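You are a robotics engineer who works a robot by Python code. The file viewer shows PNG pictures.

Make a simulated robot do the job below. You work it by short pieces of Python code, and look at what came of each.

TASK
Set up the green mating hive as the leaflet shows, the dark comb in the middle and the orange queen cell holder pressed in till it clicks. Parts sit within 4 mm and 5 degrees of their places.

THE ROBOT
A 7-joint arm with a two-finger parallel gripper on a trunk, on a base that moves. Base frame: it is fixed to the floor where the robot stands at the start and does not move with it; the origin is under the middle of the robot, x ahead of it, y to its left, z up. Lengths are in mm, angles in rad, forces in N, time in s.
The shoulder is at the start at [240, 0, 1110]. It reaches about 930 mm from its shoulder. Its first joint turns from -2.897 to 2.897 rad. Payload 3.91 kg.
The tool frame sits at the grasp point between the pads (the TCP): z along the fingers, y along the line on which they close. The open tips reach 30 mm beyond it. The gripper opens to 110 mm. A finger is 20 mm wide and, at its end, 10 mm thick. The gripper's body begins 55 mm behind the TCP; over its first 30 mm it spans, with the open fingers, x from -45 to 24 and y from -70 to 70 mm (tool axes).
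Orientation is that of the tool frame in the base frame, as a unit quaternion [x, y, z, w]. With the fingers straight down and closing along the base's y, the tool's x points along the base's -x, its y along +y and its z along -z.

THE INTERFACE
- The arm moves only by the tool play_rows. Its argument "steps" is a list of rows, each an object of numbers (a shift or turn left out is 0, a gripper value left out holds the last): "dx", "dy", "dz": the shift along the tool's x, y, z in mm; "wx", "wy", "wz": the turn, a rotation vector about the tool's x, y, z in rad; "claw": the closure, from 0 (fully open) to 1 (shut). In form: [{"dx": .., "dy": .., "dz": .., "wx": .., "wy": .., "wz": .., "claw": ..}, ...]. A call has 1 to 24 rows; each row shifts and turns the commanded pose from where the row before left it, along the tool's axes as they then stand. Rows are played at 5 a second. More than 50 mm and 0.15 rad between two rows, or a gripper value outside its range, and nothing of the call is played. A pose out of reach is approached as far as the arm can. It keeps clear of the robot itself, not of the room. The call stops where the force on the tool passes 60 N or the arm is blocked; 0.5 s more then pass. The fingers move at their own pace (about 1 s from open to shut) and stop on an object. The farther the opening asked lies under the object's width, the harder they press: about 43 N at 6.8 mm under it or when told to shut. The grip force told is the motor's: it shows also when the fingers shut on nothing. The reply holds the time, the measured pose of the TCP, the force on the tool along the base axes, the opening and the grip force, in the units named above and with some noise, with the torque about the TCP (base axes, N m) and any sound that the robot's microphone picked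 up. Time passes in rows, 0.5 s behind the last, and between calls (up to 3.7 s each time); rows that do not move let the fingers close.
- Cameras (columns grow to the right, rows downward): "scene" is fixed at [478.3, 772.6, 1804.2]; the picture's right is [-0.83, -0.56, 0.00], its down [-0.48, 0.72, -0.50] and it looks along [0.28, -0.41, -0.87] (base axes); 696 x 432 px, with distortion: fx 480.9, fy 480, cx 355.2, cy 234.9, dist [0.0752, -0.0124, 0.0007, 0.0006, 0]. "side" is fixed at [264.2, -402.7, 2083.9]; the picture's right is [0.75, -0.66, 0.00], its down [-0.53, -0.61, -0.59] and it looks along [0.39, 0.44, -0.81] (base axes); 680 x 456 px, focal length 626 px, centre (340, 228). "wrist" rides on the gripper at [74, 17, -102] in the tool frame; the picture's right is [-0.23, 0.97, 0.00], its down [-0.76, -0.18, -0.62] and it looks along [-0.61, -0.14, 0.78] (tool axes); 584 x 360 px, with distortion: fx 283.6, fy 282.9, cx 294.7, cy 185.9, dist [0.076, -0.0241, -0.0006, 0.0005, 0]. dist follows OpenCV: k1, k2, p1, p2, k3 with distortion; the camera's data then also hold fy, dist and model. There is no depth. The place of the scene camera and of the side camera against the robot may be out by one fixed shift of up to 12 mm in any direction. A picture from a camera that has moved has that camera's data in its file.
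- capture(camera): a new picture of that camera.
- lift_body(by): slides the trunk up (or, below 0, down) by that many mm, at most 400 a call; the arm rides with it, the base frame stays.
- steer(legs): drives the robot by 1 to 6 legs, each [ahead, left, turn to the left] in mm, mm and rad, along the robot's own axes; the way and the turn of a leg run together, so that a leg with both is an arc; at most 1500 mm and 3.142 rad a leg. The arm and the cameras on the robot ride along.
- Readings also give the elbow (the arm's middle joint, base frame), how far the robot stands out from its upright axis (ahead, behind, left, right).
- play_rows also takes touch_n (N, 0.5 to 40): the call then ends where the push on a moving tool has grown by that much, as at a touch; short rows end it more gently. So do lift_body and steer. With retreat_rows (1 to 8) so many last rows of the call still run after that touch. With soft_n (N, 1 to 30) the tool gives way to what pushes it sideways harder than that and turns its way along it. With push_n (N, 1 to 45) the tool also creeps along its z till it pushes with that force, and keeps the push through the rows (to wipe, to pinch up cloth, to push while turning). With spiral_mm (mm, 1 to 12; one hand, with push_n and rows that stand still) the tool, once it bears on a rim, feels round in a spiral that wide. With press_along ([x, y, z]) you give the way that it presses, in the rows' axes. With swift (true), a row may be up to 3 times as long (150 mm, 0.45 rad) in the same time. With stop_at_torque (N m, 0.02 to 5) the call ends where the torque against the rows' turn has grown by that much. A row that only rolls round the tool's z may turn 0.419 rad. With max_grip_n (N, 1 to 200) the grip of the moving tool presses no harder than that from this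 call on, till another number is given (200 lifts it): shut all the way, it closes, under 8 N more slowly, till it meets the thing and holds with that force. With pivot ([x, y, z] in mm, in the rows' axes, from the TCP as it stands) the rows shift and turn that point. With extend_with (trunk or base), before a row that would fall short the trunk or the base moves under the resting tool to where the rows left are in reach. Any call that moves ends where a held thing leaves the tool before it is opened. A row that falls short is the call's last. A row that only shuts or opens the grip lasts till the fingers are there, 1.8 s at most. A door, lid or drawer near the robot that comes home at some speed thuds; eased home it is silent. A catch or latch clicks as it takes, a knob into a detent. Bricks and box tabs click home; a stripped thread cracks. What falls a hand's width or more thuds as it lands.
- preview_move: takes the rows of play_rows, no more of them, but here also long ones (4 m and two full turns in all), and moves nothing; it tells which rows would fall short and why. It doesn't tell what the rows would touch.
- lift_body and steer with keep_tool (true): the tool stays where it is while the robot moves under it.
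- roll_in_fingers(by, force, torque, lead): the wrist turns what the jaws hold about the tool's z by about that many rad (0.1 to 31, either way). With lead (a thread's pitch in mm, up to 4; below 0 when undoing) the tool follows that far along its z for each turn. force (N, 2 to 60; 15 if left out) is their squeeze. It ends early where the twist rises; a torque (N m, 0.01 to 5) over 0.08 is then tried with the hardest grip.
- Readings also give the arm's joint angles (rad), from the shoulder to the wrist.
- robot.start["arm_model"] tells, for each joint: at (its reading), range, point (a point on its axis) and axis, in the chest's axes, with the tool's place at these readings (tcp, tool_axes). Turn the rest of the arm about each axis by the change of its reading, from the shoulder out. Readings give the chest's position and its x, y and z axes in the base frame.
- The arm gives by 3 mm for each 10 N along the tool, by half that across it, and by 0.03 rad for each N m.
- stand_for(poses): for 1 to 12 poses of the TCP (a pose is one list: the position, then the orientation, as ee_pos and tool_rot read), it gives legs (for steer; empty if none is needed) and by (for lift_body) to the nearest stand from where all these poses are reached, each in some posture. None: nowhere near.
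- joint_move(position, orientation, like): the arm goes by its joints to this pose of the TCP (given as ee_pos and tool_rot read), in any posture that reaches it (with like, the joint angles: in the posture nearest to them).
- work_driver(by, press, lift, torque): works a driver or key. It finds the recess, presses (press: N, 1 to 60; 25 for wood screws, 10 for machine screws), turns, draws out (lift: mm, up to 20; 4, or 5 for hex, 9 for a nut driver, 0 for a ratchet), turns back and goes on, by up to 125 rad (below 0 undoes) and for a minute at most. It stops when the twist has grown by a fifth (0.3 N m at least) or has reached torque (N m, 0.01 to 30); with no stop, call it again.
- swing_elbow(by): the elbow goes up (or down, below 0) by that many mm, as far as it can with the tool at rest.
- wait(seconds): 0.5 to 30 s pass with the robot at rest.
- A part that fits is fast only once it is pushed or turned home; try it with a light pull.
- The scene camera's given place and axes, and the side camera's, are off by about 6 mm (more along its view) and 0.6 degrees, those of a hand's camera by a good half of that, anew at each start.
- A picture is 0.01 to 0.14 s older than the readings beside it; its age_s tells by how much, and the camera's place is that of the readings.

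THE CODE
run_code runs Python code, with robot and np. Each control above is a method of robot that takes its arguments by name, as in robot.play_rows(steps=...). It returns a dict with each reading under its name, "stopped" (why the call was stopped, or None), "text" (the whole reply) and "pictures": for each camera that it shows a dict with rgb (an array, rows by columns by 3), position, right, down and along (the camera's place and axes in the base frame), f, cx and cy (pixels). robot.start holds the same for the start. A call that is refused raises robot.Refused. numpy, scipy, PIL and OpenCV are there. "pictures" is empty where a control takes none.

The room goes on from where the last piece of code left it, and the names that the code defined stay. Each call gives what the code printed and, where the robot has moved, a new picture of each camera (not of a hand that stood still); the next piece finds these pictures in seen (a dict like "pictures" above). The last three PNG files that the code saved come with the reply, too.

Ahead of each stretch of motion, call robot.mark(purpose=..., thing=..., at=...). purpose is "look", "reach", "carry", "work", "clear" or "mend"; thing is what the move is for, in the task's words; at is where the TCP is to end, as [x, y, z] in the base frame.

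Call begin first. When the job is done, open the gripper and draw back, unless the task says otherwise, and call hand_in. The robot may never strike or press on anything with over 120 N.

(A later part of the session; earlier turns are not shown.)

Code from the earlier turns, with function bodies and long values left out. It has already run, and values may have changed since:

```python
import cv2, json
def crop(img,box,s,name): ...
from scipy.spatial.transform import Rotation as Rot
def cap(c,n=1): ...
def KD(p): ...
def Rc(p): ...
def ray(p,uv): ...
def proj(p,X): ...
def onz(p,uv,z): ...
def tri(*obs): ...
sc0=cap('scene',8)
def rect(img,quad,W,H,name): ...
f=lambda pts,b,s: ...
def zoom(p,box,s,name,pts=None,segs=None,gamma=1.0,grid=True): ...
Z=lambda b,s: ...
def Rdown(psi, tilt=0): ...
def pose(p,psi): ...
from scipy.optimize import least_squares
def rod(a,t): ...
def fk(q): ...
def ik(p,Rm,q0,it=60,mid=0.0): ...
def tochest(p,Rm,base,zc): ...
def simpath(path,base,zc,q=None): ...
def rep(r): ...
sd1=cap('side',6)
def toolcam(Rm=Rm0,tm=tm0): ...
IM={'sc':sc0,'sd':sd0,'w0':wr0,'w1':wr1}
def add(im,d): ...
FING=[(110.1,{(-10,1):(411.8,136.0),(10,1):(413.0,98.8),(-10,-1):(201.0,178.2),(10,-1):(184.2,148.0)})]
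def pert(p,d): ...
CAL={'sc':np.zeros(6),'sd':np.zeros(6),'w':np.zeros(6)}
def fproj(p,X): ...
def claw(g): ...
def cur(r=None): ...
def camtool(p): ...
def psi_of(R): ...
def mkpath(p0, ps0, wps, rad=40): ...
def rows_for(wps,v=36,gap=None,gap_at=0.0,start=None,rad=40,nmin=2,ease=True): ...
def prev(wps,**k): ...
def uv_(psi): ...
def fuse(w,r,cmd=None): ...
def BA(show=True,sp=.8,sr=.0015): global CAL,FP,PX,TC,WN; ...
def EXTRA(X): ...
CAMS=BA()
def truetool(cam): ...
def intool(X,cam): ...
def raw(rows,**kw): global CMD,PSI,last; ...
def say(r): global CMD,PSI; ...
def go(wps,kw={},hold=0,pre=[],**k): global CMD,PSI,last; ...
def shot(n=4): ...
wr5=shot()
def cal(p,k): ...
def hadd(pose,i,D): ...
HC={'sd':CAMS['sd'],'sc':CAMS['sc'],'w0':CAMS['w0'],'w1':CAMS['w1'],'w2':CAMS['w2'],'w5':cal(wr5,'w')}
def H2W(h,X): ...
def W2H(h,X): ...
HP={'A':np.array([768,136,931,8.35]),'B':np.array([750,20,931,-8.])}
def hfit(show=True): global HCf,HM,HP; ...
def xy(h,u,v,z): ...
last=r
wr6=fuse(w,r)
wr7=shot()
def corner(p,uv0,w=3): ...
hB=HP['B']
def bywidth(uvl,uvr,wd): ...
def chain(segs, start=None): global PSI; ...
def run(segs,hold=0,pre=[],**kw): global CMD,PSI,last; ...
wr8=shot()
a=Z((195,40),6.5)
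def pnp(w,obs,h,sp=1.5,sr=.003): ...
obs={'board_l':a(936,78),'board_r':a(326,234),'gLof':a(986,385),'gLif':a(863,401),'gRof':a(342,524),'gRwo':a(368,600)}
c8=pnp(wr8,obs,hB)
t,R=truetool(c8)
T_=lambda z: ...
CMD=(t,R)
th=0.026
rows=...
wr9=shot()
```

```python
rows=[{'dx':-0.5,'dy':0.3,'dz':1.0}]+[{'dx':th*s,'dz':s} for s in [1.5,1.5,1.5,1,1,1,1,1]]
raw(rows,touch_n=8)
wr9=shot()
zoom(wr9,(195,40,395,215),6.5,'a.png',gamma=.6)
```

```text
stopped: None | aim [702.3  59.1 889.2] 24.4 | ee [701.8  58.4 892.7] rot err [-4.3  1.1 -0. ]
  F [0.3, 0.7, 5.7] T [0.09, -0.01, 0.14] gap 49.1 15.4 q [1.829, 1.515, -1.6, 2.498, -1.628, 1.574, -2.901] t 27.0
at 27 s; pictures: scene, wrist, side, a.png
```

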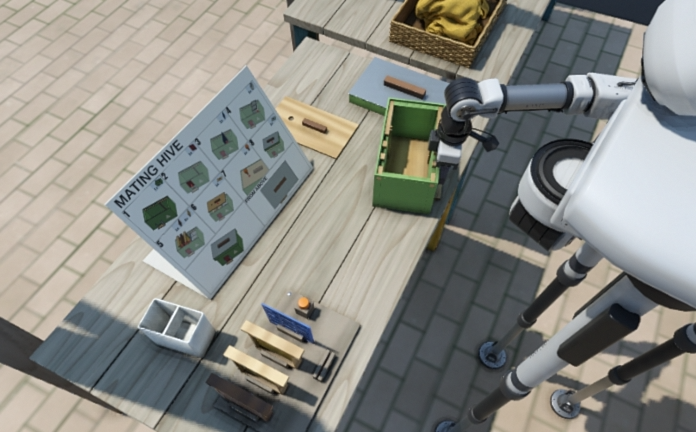

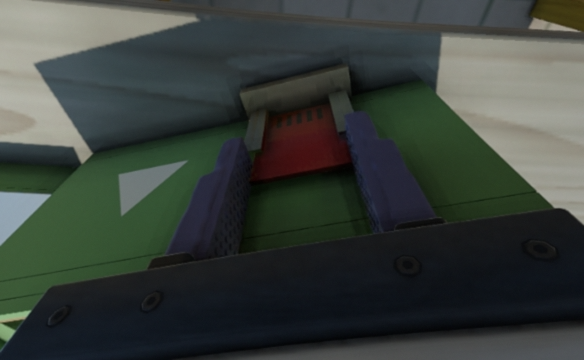

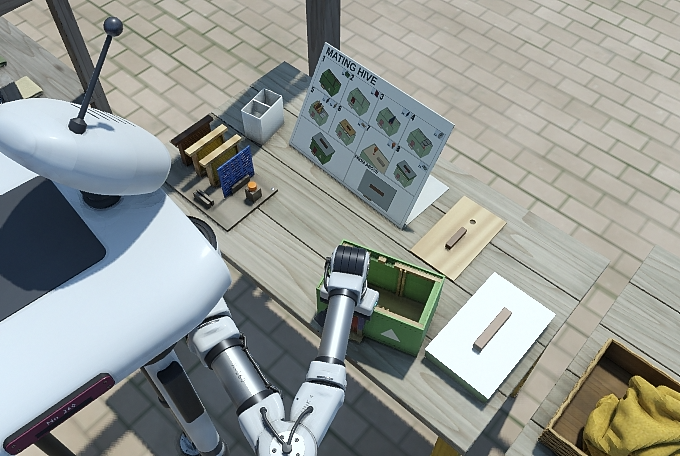

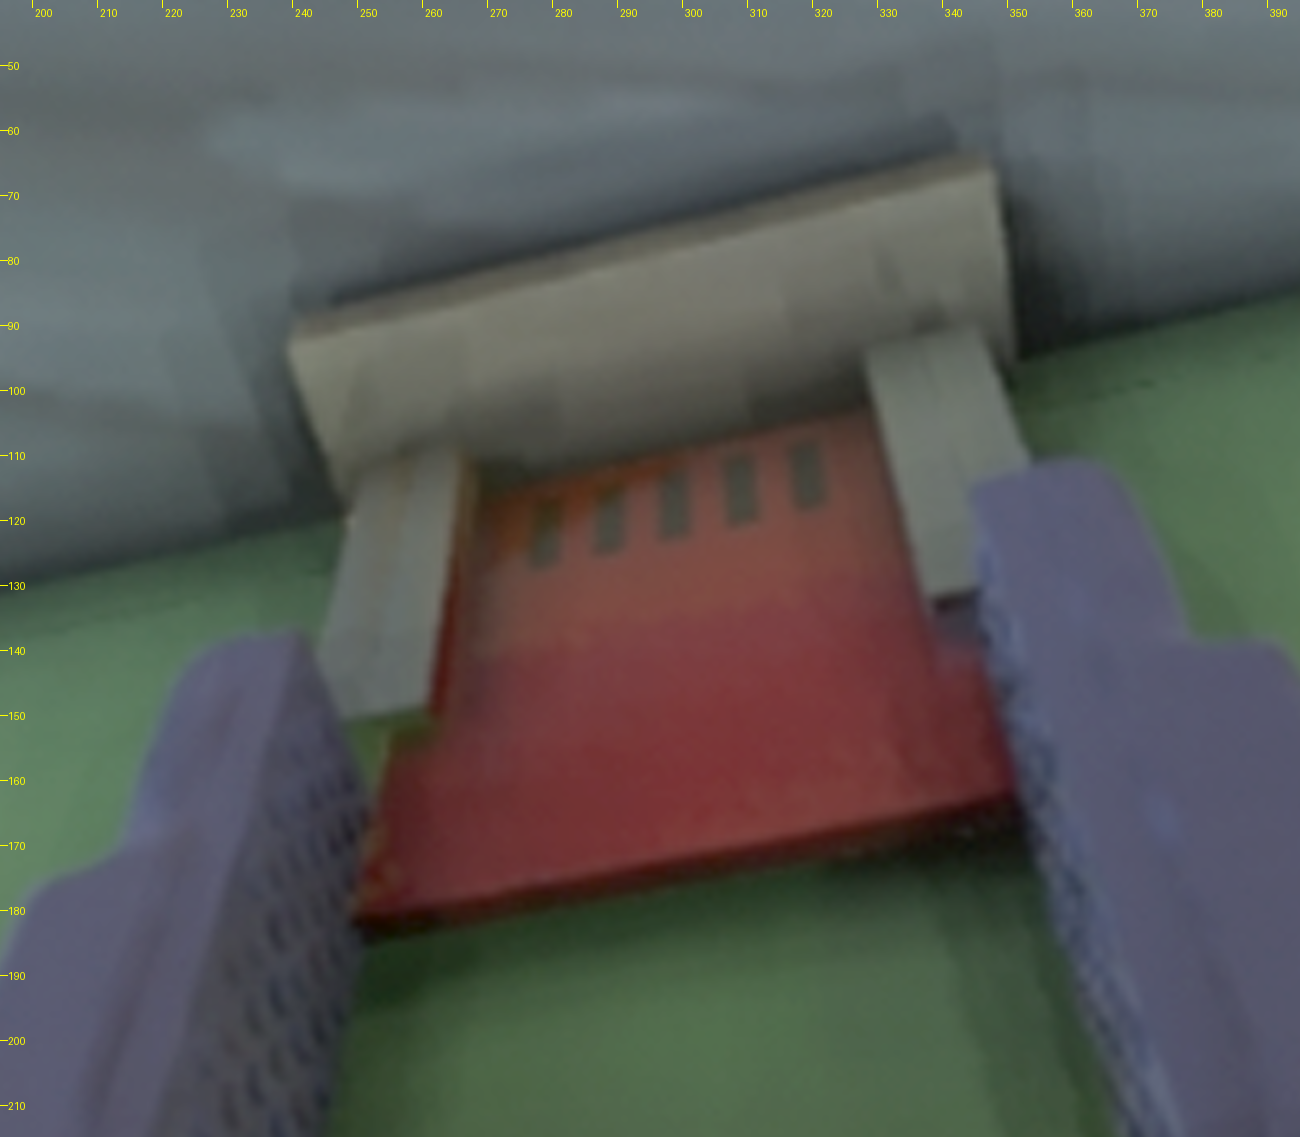

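```python
d=Z((0,30),2.8)
for uv in [(1210,392),(1208,520),(1274,450),(1290,340),(1313,335)]:
    print(uv,[W2H(hB,onz(HCf['w7'],d(*uv),930.4+z)) for z in(0,-6,-15)])
d=Z((40,20),3.4)
for uv in [(1220,310),(1250,500),(1276,290)]:
    print(uv,[W2H(hB,onz(HCf['w6'],d(*uv),930.4+z)) for z in(0,-6,-15)])
a=Z((295,225),8)
for uv in [(408,187),(247,490),(1113,450),(980,775)]:
    print(uv,[W2H(hB,onz(CAMS['sd'],a(*uv),930.4+z)) for z in(0,-6,-15)])
c=Z((265,170),11)
for nm,uv in dict(n3r=(457,680),n3l=(668,620),n2r=(828,583),n2l=(1050,514)).items():print(nm,[W2H(hB,onz(HCf['w6'],c(*uv),930.4+z)) for z in(-14,-16)])
for nm,uv in dict(n3r=(468,756),n3l=(672,700),n2r=(842,652),n2l=(1060,592)).items():print(nm,W2H(hB,onz(HCf['w6'],c(*uv),930.4-6)))
```

```text
(1210, 392) [array([-58.3, 102.3,   0. ]), array([-53.5, 104.7,  -6. ]), array([-46.1, 108.3, -15. ])]
(1208, 520) [array([-25.6, 103.8,   0. ]), array([-19. , 106.2,  -6. ]), array([ -9.2, 110. , -15. ])]
(1274, 450) [array([-41.9, 114.4,   0. ]), array([-36.2, 117.4,  -6. ]), array([-27.6, 121.9, -15. ])]
(1290, 340) [array([-66.5, 114.3,   0. ]), array([-62. , 117.3,  -6. ]), array([-55.3, 121.8, -15. ])]
(1313, 335) [array([-66.7, 117.7,   0. ]), array([-62.2, 120.9,  -6. ]), array([-55.5, 125.7, -15. ])]
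(1220, 310) [array([-57.4, 103.8,   0. ]), array([-54.1, 105. ,  -6. ]), array([-49.1, 106.8, -15. ])]
(1250, 500) [array([ -4.5, 102.8,   0. ]), array([  0.5, 104. ,  -6. ]), array([  7.9, 105.7, -15. ])]
(1276, 290) [array([-57.4, 115.3,   0. ]), array([-54.1, 116.8,  -6. ]), array([-49.1, 119.1, -15. ])]
(408, 187) [array([ 47.6, 102.1,   0. ]), array([ 51.3, 103.7,  -6. ]), array([ 56.9, 106.1, -15. ])]
(247, 490) [array([-59. , 101.7,   0. ]), array([-55.9, 103.3,  -6. ]), array([-51.1, 105.7, -15. ])]
(1113, 450) [array([  47.8, -104.5,    0. ]), array([  51.6, -104. ,   -6. ]), array([  57.1, -103.2,  -15. ])]
(980, 775) [array([ -58.2, -105.4,    0. ]), array([ -55. , -104.9,   -6. ]), array([ -50.3, -104.2,  -15. ])]
n3r [array([ 53.1,  -8.3, -14. ]), array([ 55.1,  -9. , -16. ])]
n3l [array([ 52.8,  13.8, -14. ]), array([ 54.9,  13.3, -16. ])]
n2r [array([ 53.7,  29.6, -14. ]), array([ 55.8,  29.3, -16. ])]
n2l [array([ 52.6,  51.6, -14. ]), array([ 54.7,  51.5, -16. ])]
n3r [55.3 -8.3 -6. ]
n3l [55.2 12.6 -6. ]
n2r [54.8 29.6 -6. ]
n2l [54.6 50.5 -6. ]
at 27 s; pictures: none, as the robot has not moved
```

```python
robot.mark(purpose='clear',thing='red entrance slide',at=xy(hB,-90,45,985).round(1).tolist())
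raw([{'claw':claw(62),'dz':-1.5}],max_grip_n=200)
CMD=(np.array([702.2,59.5,893.5]),CMD[1])
wps=[(xy(hB,-88,40,905),24.4,8),(xy(hB,-90,42,985),24.4,25),(xy(hB,0,112.6,990),24.4,25),(xy(hB,0,112.6,936),24.4)]
prev(wps,v=28)
robot.mark(purpose='mend',thing='green mating hive',at=xy(hB,0,112.6,936).round(1).tolist())
go(wps,v=28,gap=40,gap_at=.4)
w=shot()
zoom(w,(60,0,480,260),3.2,'a.png',gamma=.7)
```

```text
stopped: None | aim [702.3  59.  890.7] 24.4 | ee [701.6  59.2 892.5] rot err [-9.3 -4.  -4.5]
  F [-0.1, -0.3, 0.7] T [0.02, -0.03, -0.02] gap 62.2 0.1 q [1.831, 1.517, -1.604, 2.503, -1.639, 1.573, -2.892] t 27.6
11 every row is in reach
11 rows stopped: None | aim [745.7 161.4 936. ] 24.4 | ee [744.3 161.9 933.4] rot err [-5.4 -3.2 -6.7]
  F [-0.9, -0.9, 0.0] T [-0.03, -0.01, 0.03] gap 40.1 0.0 q [1.433, 1.662, -1.503, 2.485, -1.468, 1.545, -2.51] t 30.2
at 30 s; pictures: scene, wrist, side, a.png
```

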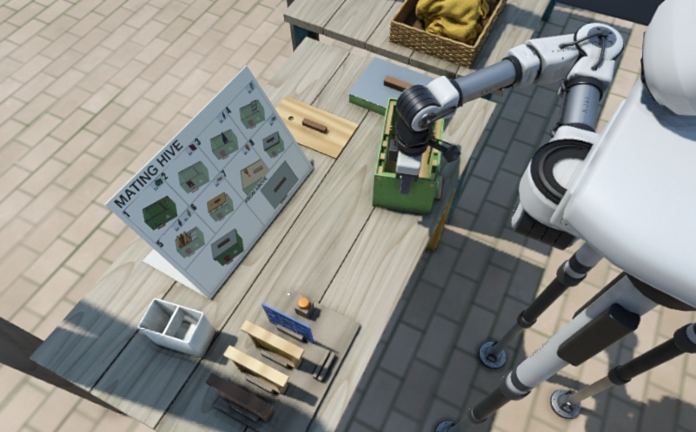

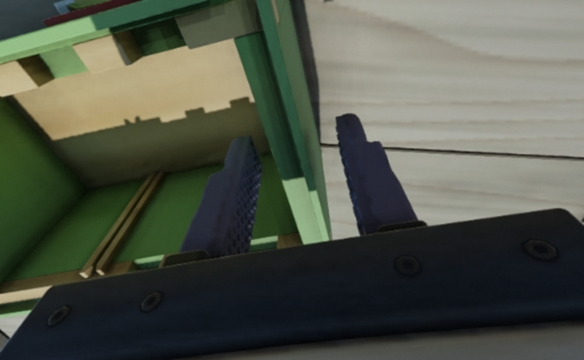

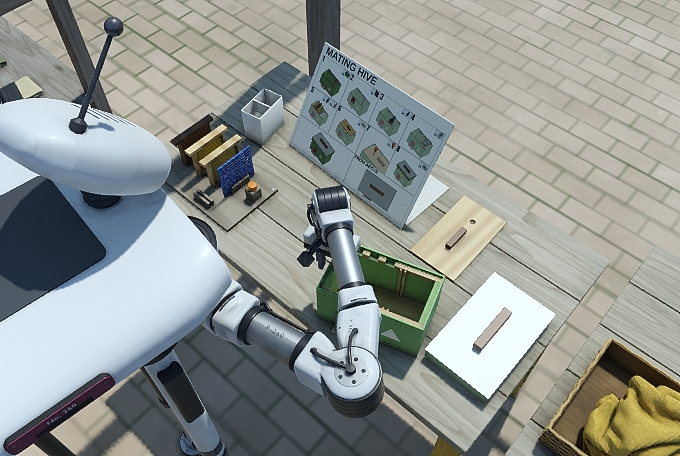

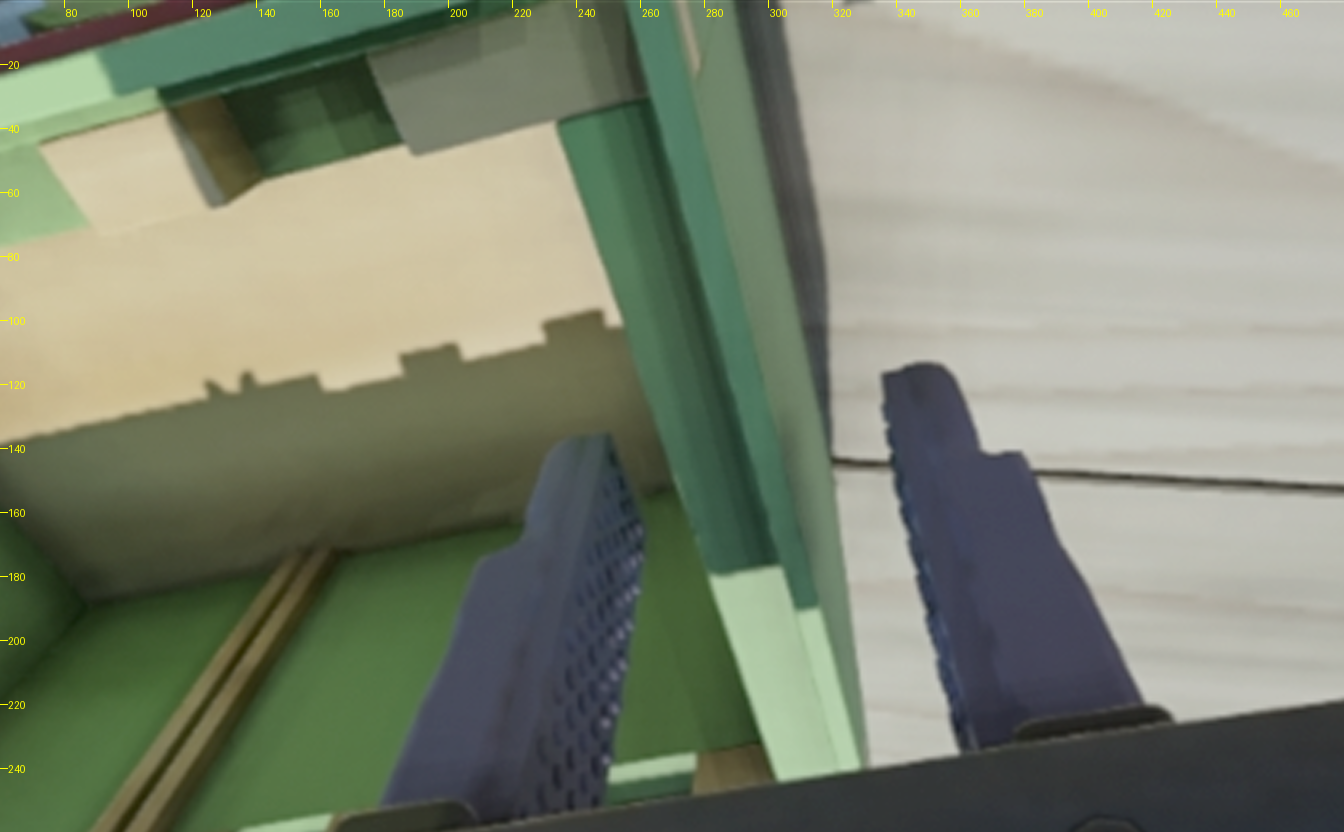

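```python
HPw=w
CMD=(CMD[0]+[0,0,-2.7],CMD[1]);z=CMD[0][2];hA=HP['A']
robot.mark(purpose='mend',thing='green mating hive',at=xy(hA,0,112.6,z).round(1).tolist())
raw([{'claw':1.0}],max_grip_n=40)
if 12<last['finger_gap']<19:
    # path of the grip point while the hive centre goes straight
    wps=[]
    for s in (.5,1.):
        h=hB+(hA-hB)*s;wps.append((xy(h,0,112.6,z+.5),h[3],20))
    go(wps,v=7,kw=dict(),hold=2)
sdC=cap('side',6);scC=cap('scene',6)
def box_segs(h):
    c=[H2W(h,[su*70.6,sv*120.7,0]) for su,sv in((1,1),(1,-1),(-1,-1),(-1,1))];return [(c[i],c[(i+1)%4]) for i in range(4)]
zoom(cal(sdC,'sd'),(270,200,450,370),6,'a.png',gamma=.7,segs=box_segs(hA))
```

```text
stopped: None | aim [745.7 161.4 933.3] 24.4 | ee [744.5 161.5 933.5] rot err [-5.4 -3.2 -0.5]
  F [1.3, -1.1, 1.0] T [0.02, 0.0, 0.14] gap 16.1 43.3 q [1.433, 1.662, -1.503, 2.484, -1.468, 1.545, -2.515] t 30.9
  > mean force: [0.12, -0.63, -0.22]
17 rows stopped: None | aim [751.1 246.9 933.8] 8.2 | ee [750.2 245.7 933.6] rot err [-4.  -0.3  1.4]
  F [0.2, -1.9, 0.9] T [-0.25, -0.15, 0.05] gap 16.1 43.4 q [1.147, 1.7, -1.517, 2.475, -1.449, 1.506, -1.958] t 34.5
  > mean force: [0.6, -2.11, 0.34]
at 35 s; pictures: scene, wrist, side, a.png
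```

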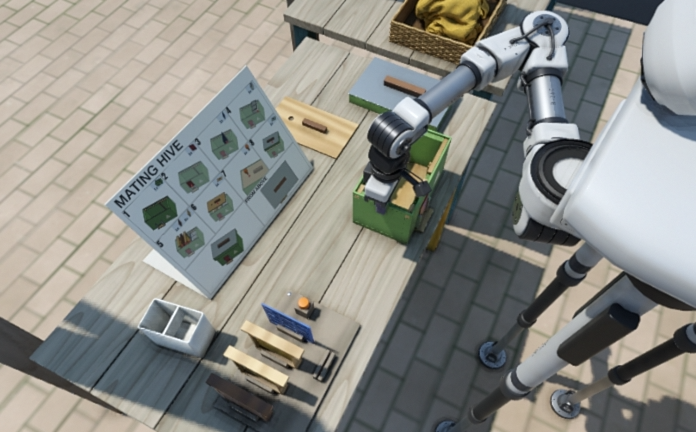

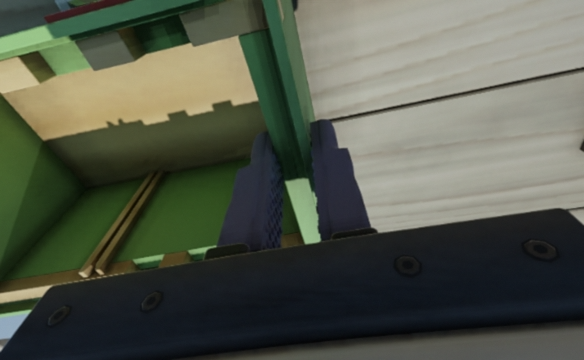

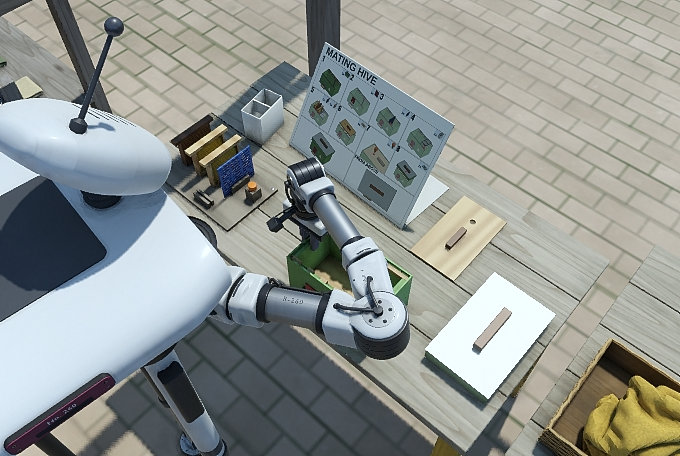

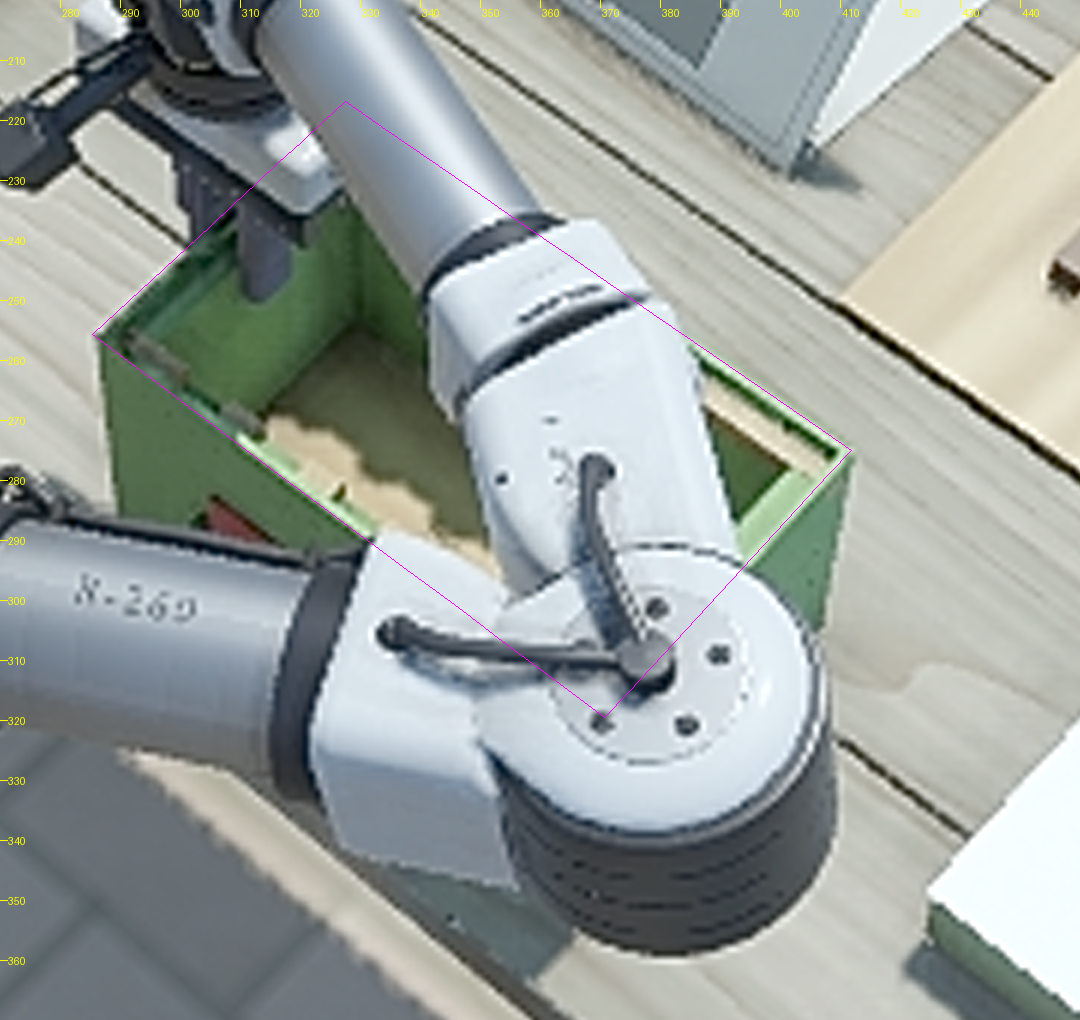

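```python
robot.mark(purpose='clear',thing='green mating hive',at=(CMD[0]+[0,0,60]).round(1).tolist())
raw([{'claw':claw(30)}],max_grip_n=200)
E=(PX['blue_n']+PX['blue_f'])/2;dE=PX['blue_f']-PX['blue_n'];print(E,np.linalg.norm(dE),np.degrees(np.arctan2(dE[1],dE[0])))
robot.mark(purpose='reach',thing='blue queen excluder',at=(E+[0,0,10]).round(1).tolist())
go([(CMD[0]+[0,0,70],8.2,35),(np.r_[E[:2],1005],7.1,45),(np.r_[E[:2],968],7.1)],gap=24,gap_at=.4)
w10=shot();sdC=cap('side',6);scC=cap('scene',4)
zoom(cal(w10,'w'),(150,0,450,260),4,'a.png',gamma=.8,pts=[PX['blue_n'],PX['blue_f'],PX['c1_nr'],PX['c1_nl'],PX['orange']])
```

```text
stopped: None | aim [751.1 246.9 933.8] 8.2 | ee [750.  245.9 934.5] rot err [-2.1  1.9 -6.7]
  F [-0.5, 0.5, 0.1] T [0.05, -0.01, -0.01] gap 29.9 0.1 q [1.147, 1.702, -1.515, 2.475, -1.447, 1.508, -1.951] t 35.3
  > mean force: [0.37, -1.08, -1.7]
[769.4 568.1 919.5] 107.11307912471563 6.8104842933811645
14 rows stopped: None | aim [769.4 568.1 968. ] 7.1 | ee [768.8 569.5 966.8] rot err [-6.2  3.6 -5.8]
  F [-1.3, -0.8, -0.7] T [-0.04, 0.01, 0.0] gap 23.9 0.1 q [0.119, 1.836, -1.604, 1.887, -1.323, 1.464, -1.511] t 38.4
at 38 s; pictures: scene, wrist, side, a.png
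```

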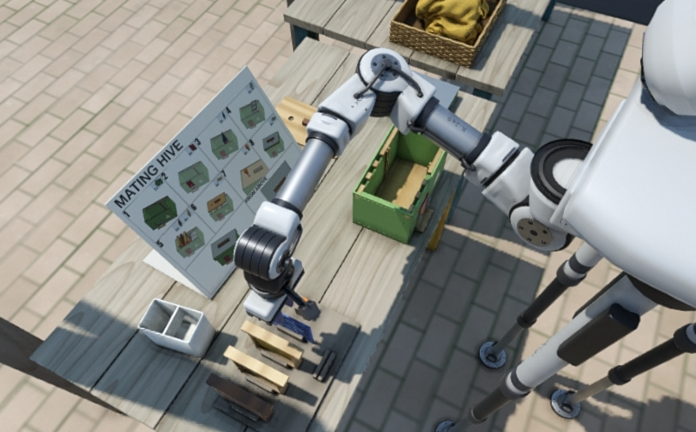

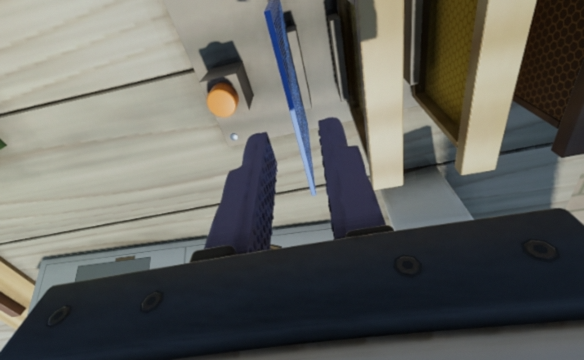

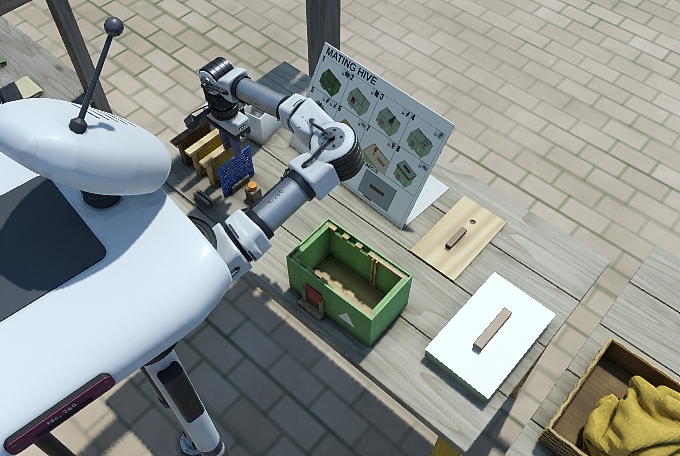

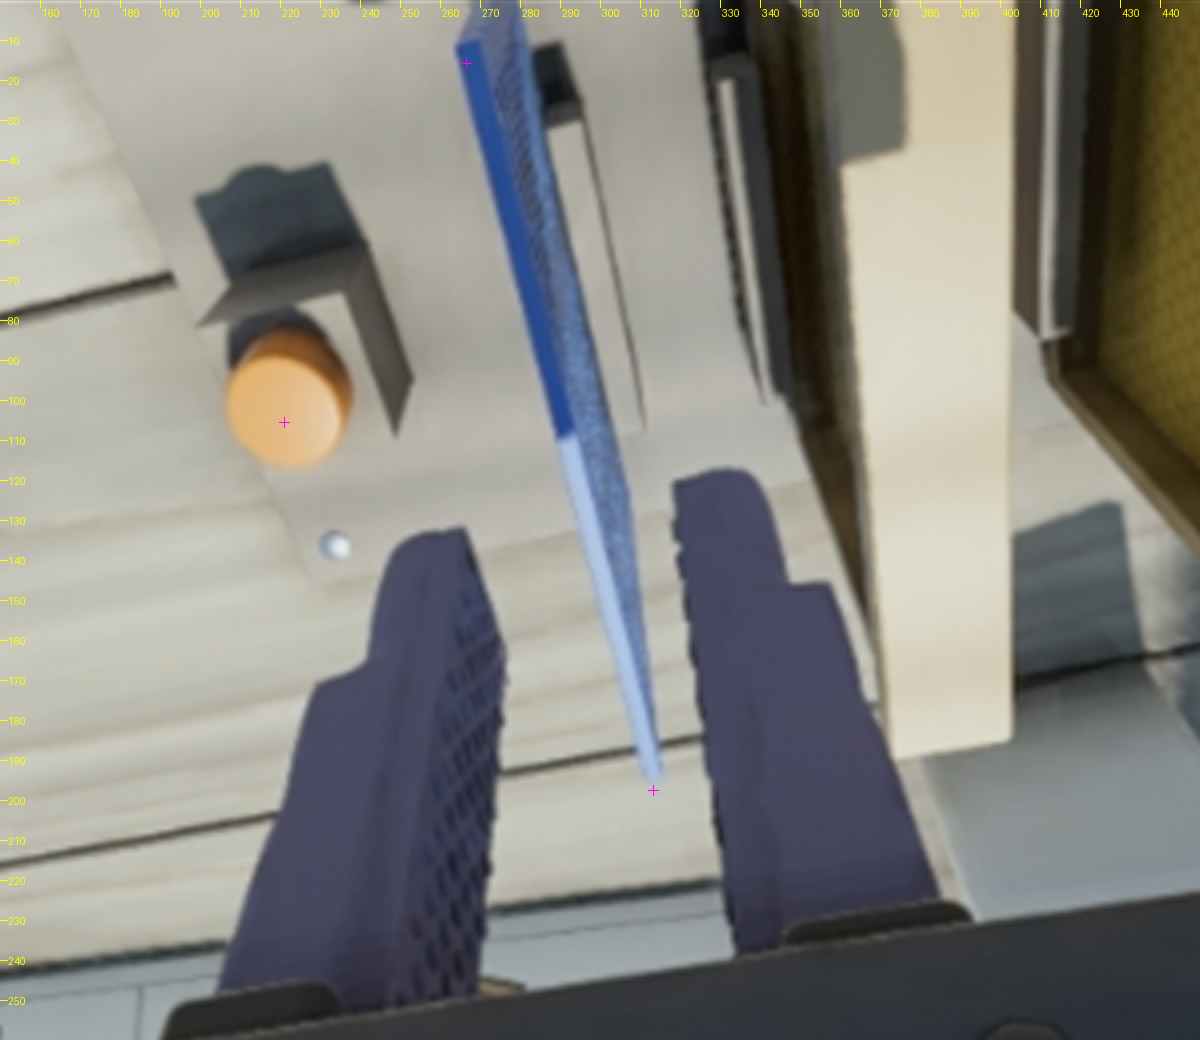

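```python
a=Z((150,0),4);IM['w10']=w10
add('w10',{'blue_n':a(467,43),'blue_f':a(654,779),'orange':a(285,410),'screw':a(336,545),'c1_fr':a(891,760),'c1_fl':a(1012,738),'c2_fr':corner(w10,(463.5,175.5)),'c2_fl':corner(w10,(495,171.5))})
FING.append((23.9,{(10,-1):a(466,526),(-10,-1):a(507,652),(10,1):a(672,481)}))
IM['w6']=wr6;d=Z((40,20),3.4)
add('w6',{'rh_nl':d(297,633),'rh_nr':d(240,637)})
CAMS=BA(sp=1.1,sr=.002)
print(intool([PX['blue_n'],PX['blue_f']],CAMS['w10']),truetool(CAMS['w10'])[0],PX['blue_n'],PX['blue_f'])
zoom(CAMS['w10'],(400,100,584,230),6,'a.png',gamma=.7,pts=[PX[k] for k in('c2_fr','c2_fl','c3_fr','c3_fl')])
```

```text
{'sc': array([ 0.8274,  1.3679,  9.2994, -0.0003, -0.0059,  0.0011]), 'sd': array([ 1.3772, -2.1029,  0.1003,  0.0033, -0.003 ,  0.0001]), 'w': array([-1.0967, -0.2428,  6.294 , -0.0034, -0.0015, -0.0024])} [ 0.9234 -1.5912 -0.3364 -0.    ]
w0 [-0.1 -0.6  0.1 -0.9  0.2 -0.3]; w1 [-0.4 -0.4 -0.7 -0.6  0.9 -0.1]; w2 [ 0.2 -0.7  0.7 -0.2  0.6  0.5]; w3 [-0.1  0.5 -0.3 -0.1 -0.6 -0.4]; w10 [-0.1  1.5 -0.1  1.2 -0.3 -0.2]; w6 [ 0.3  0.   0.2  0.  -0.6  0.1]; sc rms 0.24 [('plate_nr', [-0.1, -1.1]), ('red_l', [-0.1, 1.0])]; sd rms 0.18 []; w0 rms 0.25 []; w1 rms 0.27 [('c3_nl', [0.5, -1.1])]; w2 rms 0.16 []; w3 rms 0.09 []; w10 rms 0.14 []; w6 rms 0.14 []; f110 rms 0.27 []; f70 rms 0.48 []; f60 rms 0.27 []; f23 rms 0.23 []; 
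[[ 54.8  -0.4  49.3]
 [-52.5  -0.2  48.6]] [770.7 568.9 967.9] [716.1 561.7 918.8] [822.7 574.5 919.1]
at 38 s; pictures: a.png
```

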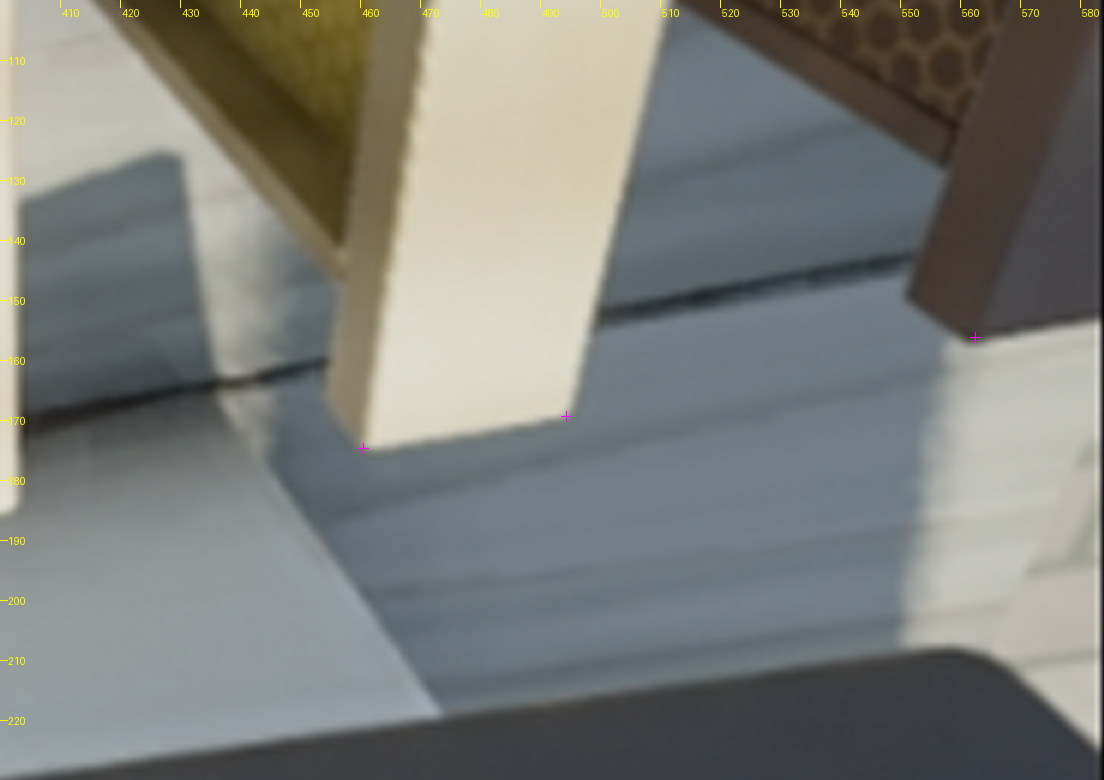

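```python
def gray(p): return cv2.cvtColor(p['rgb'],cv2.COLOR_RGB2GRAY)
def lk(p0,p1,uv,win=11):
    uv=np.float32(uv).reshape(-1,1,2);n,st,er=cv2.calcOpticalFlowPyrLK(gray(p0),gray(p1),uv,None,winSize=(win,win),maxLevel=1,criteria=(3,50,.001));return n[:,0],er[:,0]
# refresh hive model with the new calibration
HC.update({'sd':CAMS['sd'],'sc':CAMS['sc'],'w0':CAMS['w0'],'w1':CAMS['w1'],'w2':CAMS['w2'],'w5':cal(wr5,'w'),'w6':cal(wr6,'w'),'w7':cal(wr7,'w')});hfit(False);hA=HP['A']
def hive_now(sd,sc,ks_sd,ks_sc):
    obs=[]
    for ref,now,cam,ks in((sd1,sd,CAMS['sd'],ks_sd),(sc0,sc,CAMS['sc'],ks_sc)):
        if not ks:continue
        X=np.array([HM[k] for k in ks]);n,er=lk(ref,now,fproj(cam,H2W(hA,X)));obs.append((cam,X,n));print(np.round(er,1))
    f_=lambda x:np.concatenate([(fproj(c,H2W(np.r_[x[:2],hA[2],x[2]],X))-n).ravel() for c,X,n in obs])
    s=least_squares(f_,hA[[0,1,3]],loss='soft_l1',f_scale=.2);print('rms',np.sqrt((s.fun**2).mean()).round(2));return np.r_[s.x[:2],hA[2],s.x[2]]
hC=hive_now(sdC,scC,['hive_far_left','hive_far_right','hive_near_left','hive_near_right','blk1','blk2','groove1','tri_top'],['hive_far_left','hive_near_left','hive_near_right','blk1','nblk1'])
print(hA.round(2).tolist(),hC.round(2).tolist())
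raw([{'dx':0.4,'dy':-0.1,'dz':10},{'dx':0.4,'dy':-0.1,'dz':16},{'dx':0.3,'dy':-0.1,'dz':10},{'dz':3},{'claw':1.0}],max_grip_n=200)
w11=shot()
zoom(cal(w11,'w'),(150,0,450,260),4,'a.png',gamma=.8,pts=[PX['blue_n'],PX['blue_f'],PX['orange']])
```

```text
[ 4.8  5.1 26.2  4.9 10.1  8.6  8.2  3.7]
[ 3.  14.8 62.3  4.4 17.5]
rms 9.65
[766.88, 135.33, 929.77, 8.16] [767.23, 134.44, 929.77, 7.94]
stopped: None | aim [768.3 567.7 929. ] 7.1 | ee [768.  567.6 926.4] rot err [-6.4  5.6 -5.8]
  F [0.4, -0.7, 1.0] T [0.01, -0.02, 0.02] gap 1.5 42.9 q [0.113, 1.787, -1.672, 1.908, -1.391, 1.412, -1.492] t 40.2
at 40 s; pictures: scene, wrist, side, a.png
```

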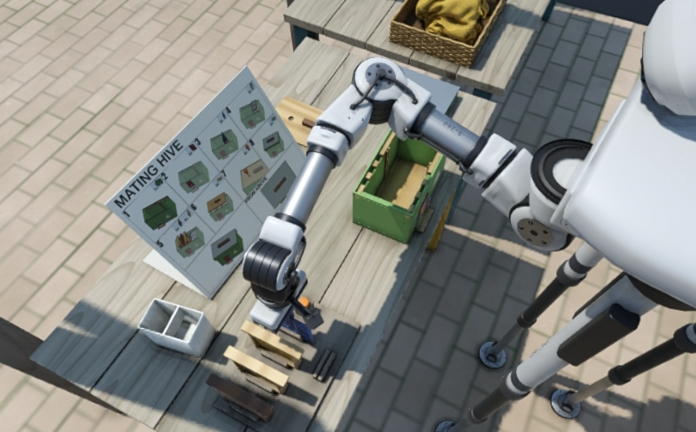

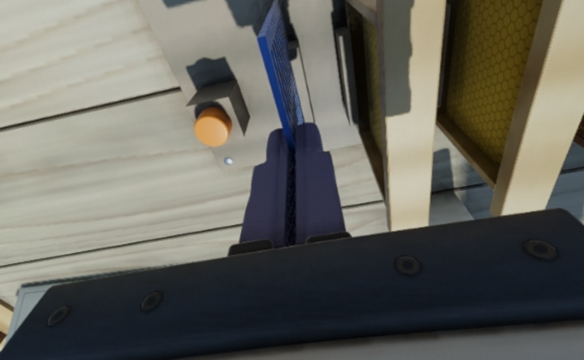

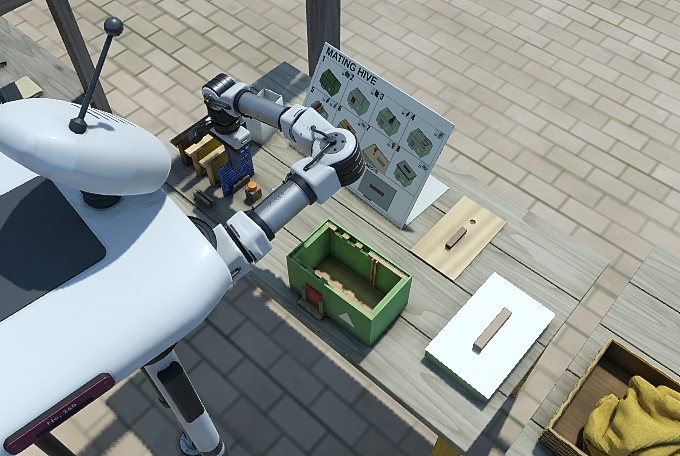

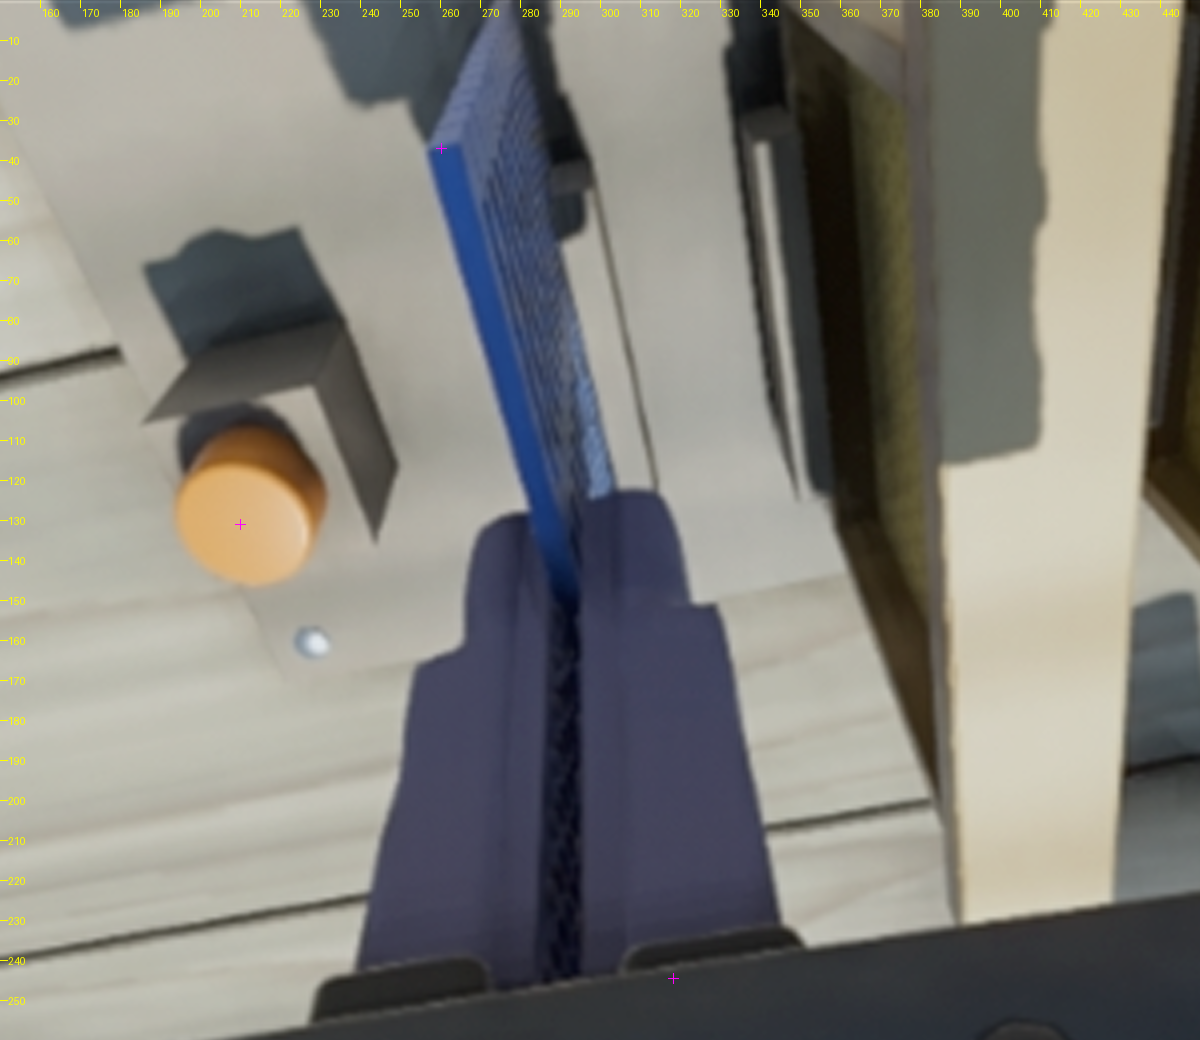

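```python
a=Z((150,0),4);IM['w11']=w11
add('w11',{'blue_n':a(443,146),'orange':a(243,524),'screw':a(312,643)})
CAMS=BA(False,sp=1.1,sr=.002)
Ein=intool([PX['blue_n'],PX['blue_f']],CAMS['w11']);print(Ein,truetool(CAMS['w11'])[0],CAL['w'].round(4).tolist(),PX['plate_nr'])
p0=CMD[0].copy()
wps=[(p0+[0,0,140],7.1,70),(xy(hC,0,-31,1075),hC[3],25),(xy(hC,0,-31,1054),hC[3])]
prev(wps)
robot.mark(purpose='carry',thing='blue queen excluder',at=xy(hC,0,-31,930).round(1).tolist())
go(wps)
w12=shot()
zoom(cal(w12,'w'),(130,0,470,260),4,'a.png',gamma=.7,pts=H2W(hC,[HM[k] for k in('groove1','groove2','ngroove1','ngroove2','blk1','blk2')]))
```

```text
[[ 52.8  -0.    8.5]
 [-54.6   0.2   7.6]] [768.5 568.  927. ] [-1.0899, -0.2319, 6.3018, -0.0035, -0.0015, -0.0024] [661.4 468.6 808.8]
19 every row is in reach
19 rows stopped: None | aim [ 771.5  103.7 1054. ] 7.9 | ee [ 768.4  105.6 1053.3] rot err [-6.1  1.6 -4.4]
  F [0.2, -0.5, -0.4] T [0.0, 0.0, -0.03] gap 1.5 43.0 q [1.511, 1.773, -1.201, 2.265, -1.178, 1.719, -2.457] t 44.4
at 44 s; pictures: scene, wrist, side, a.png
```

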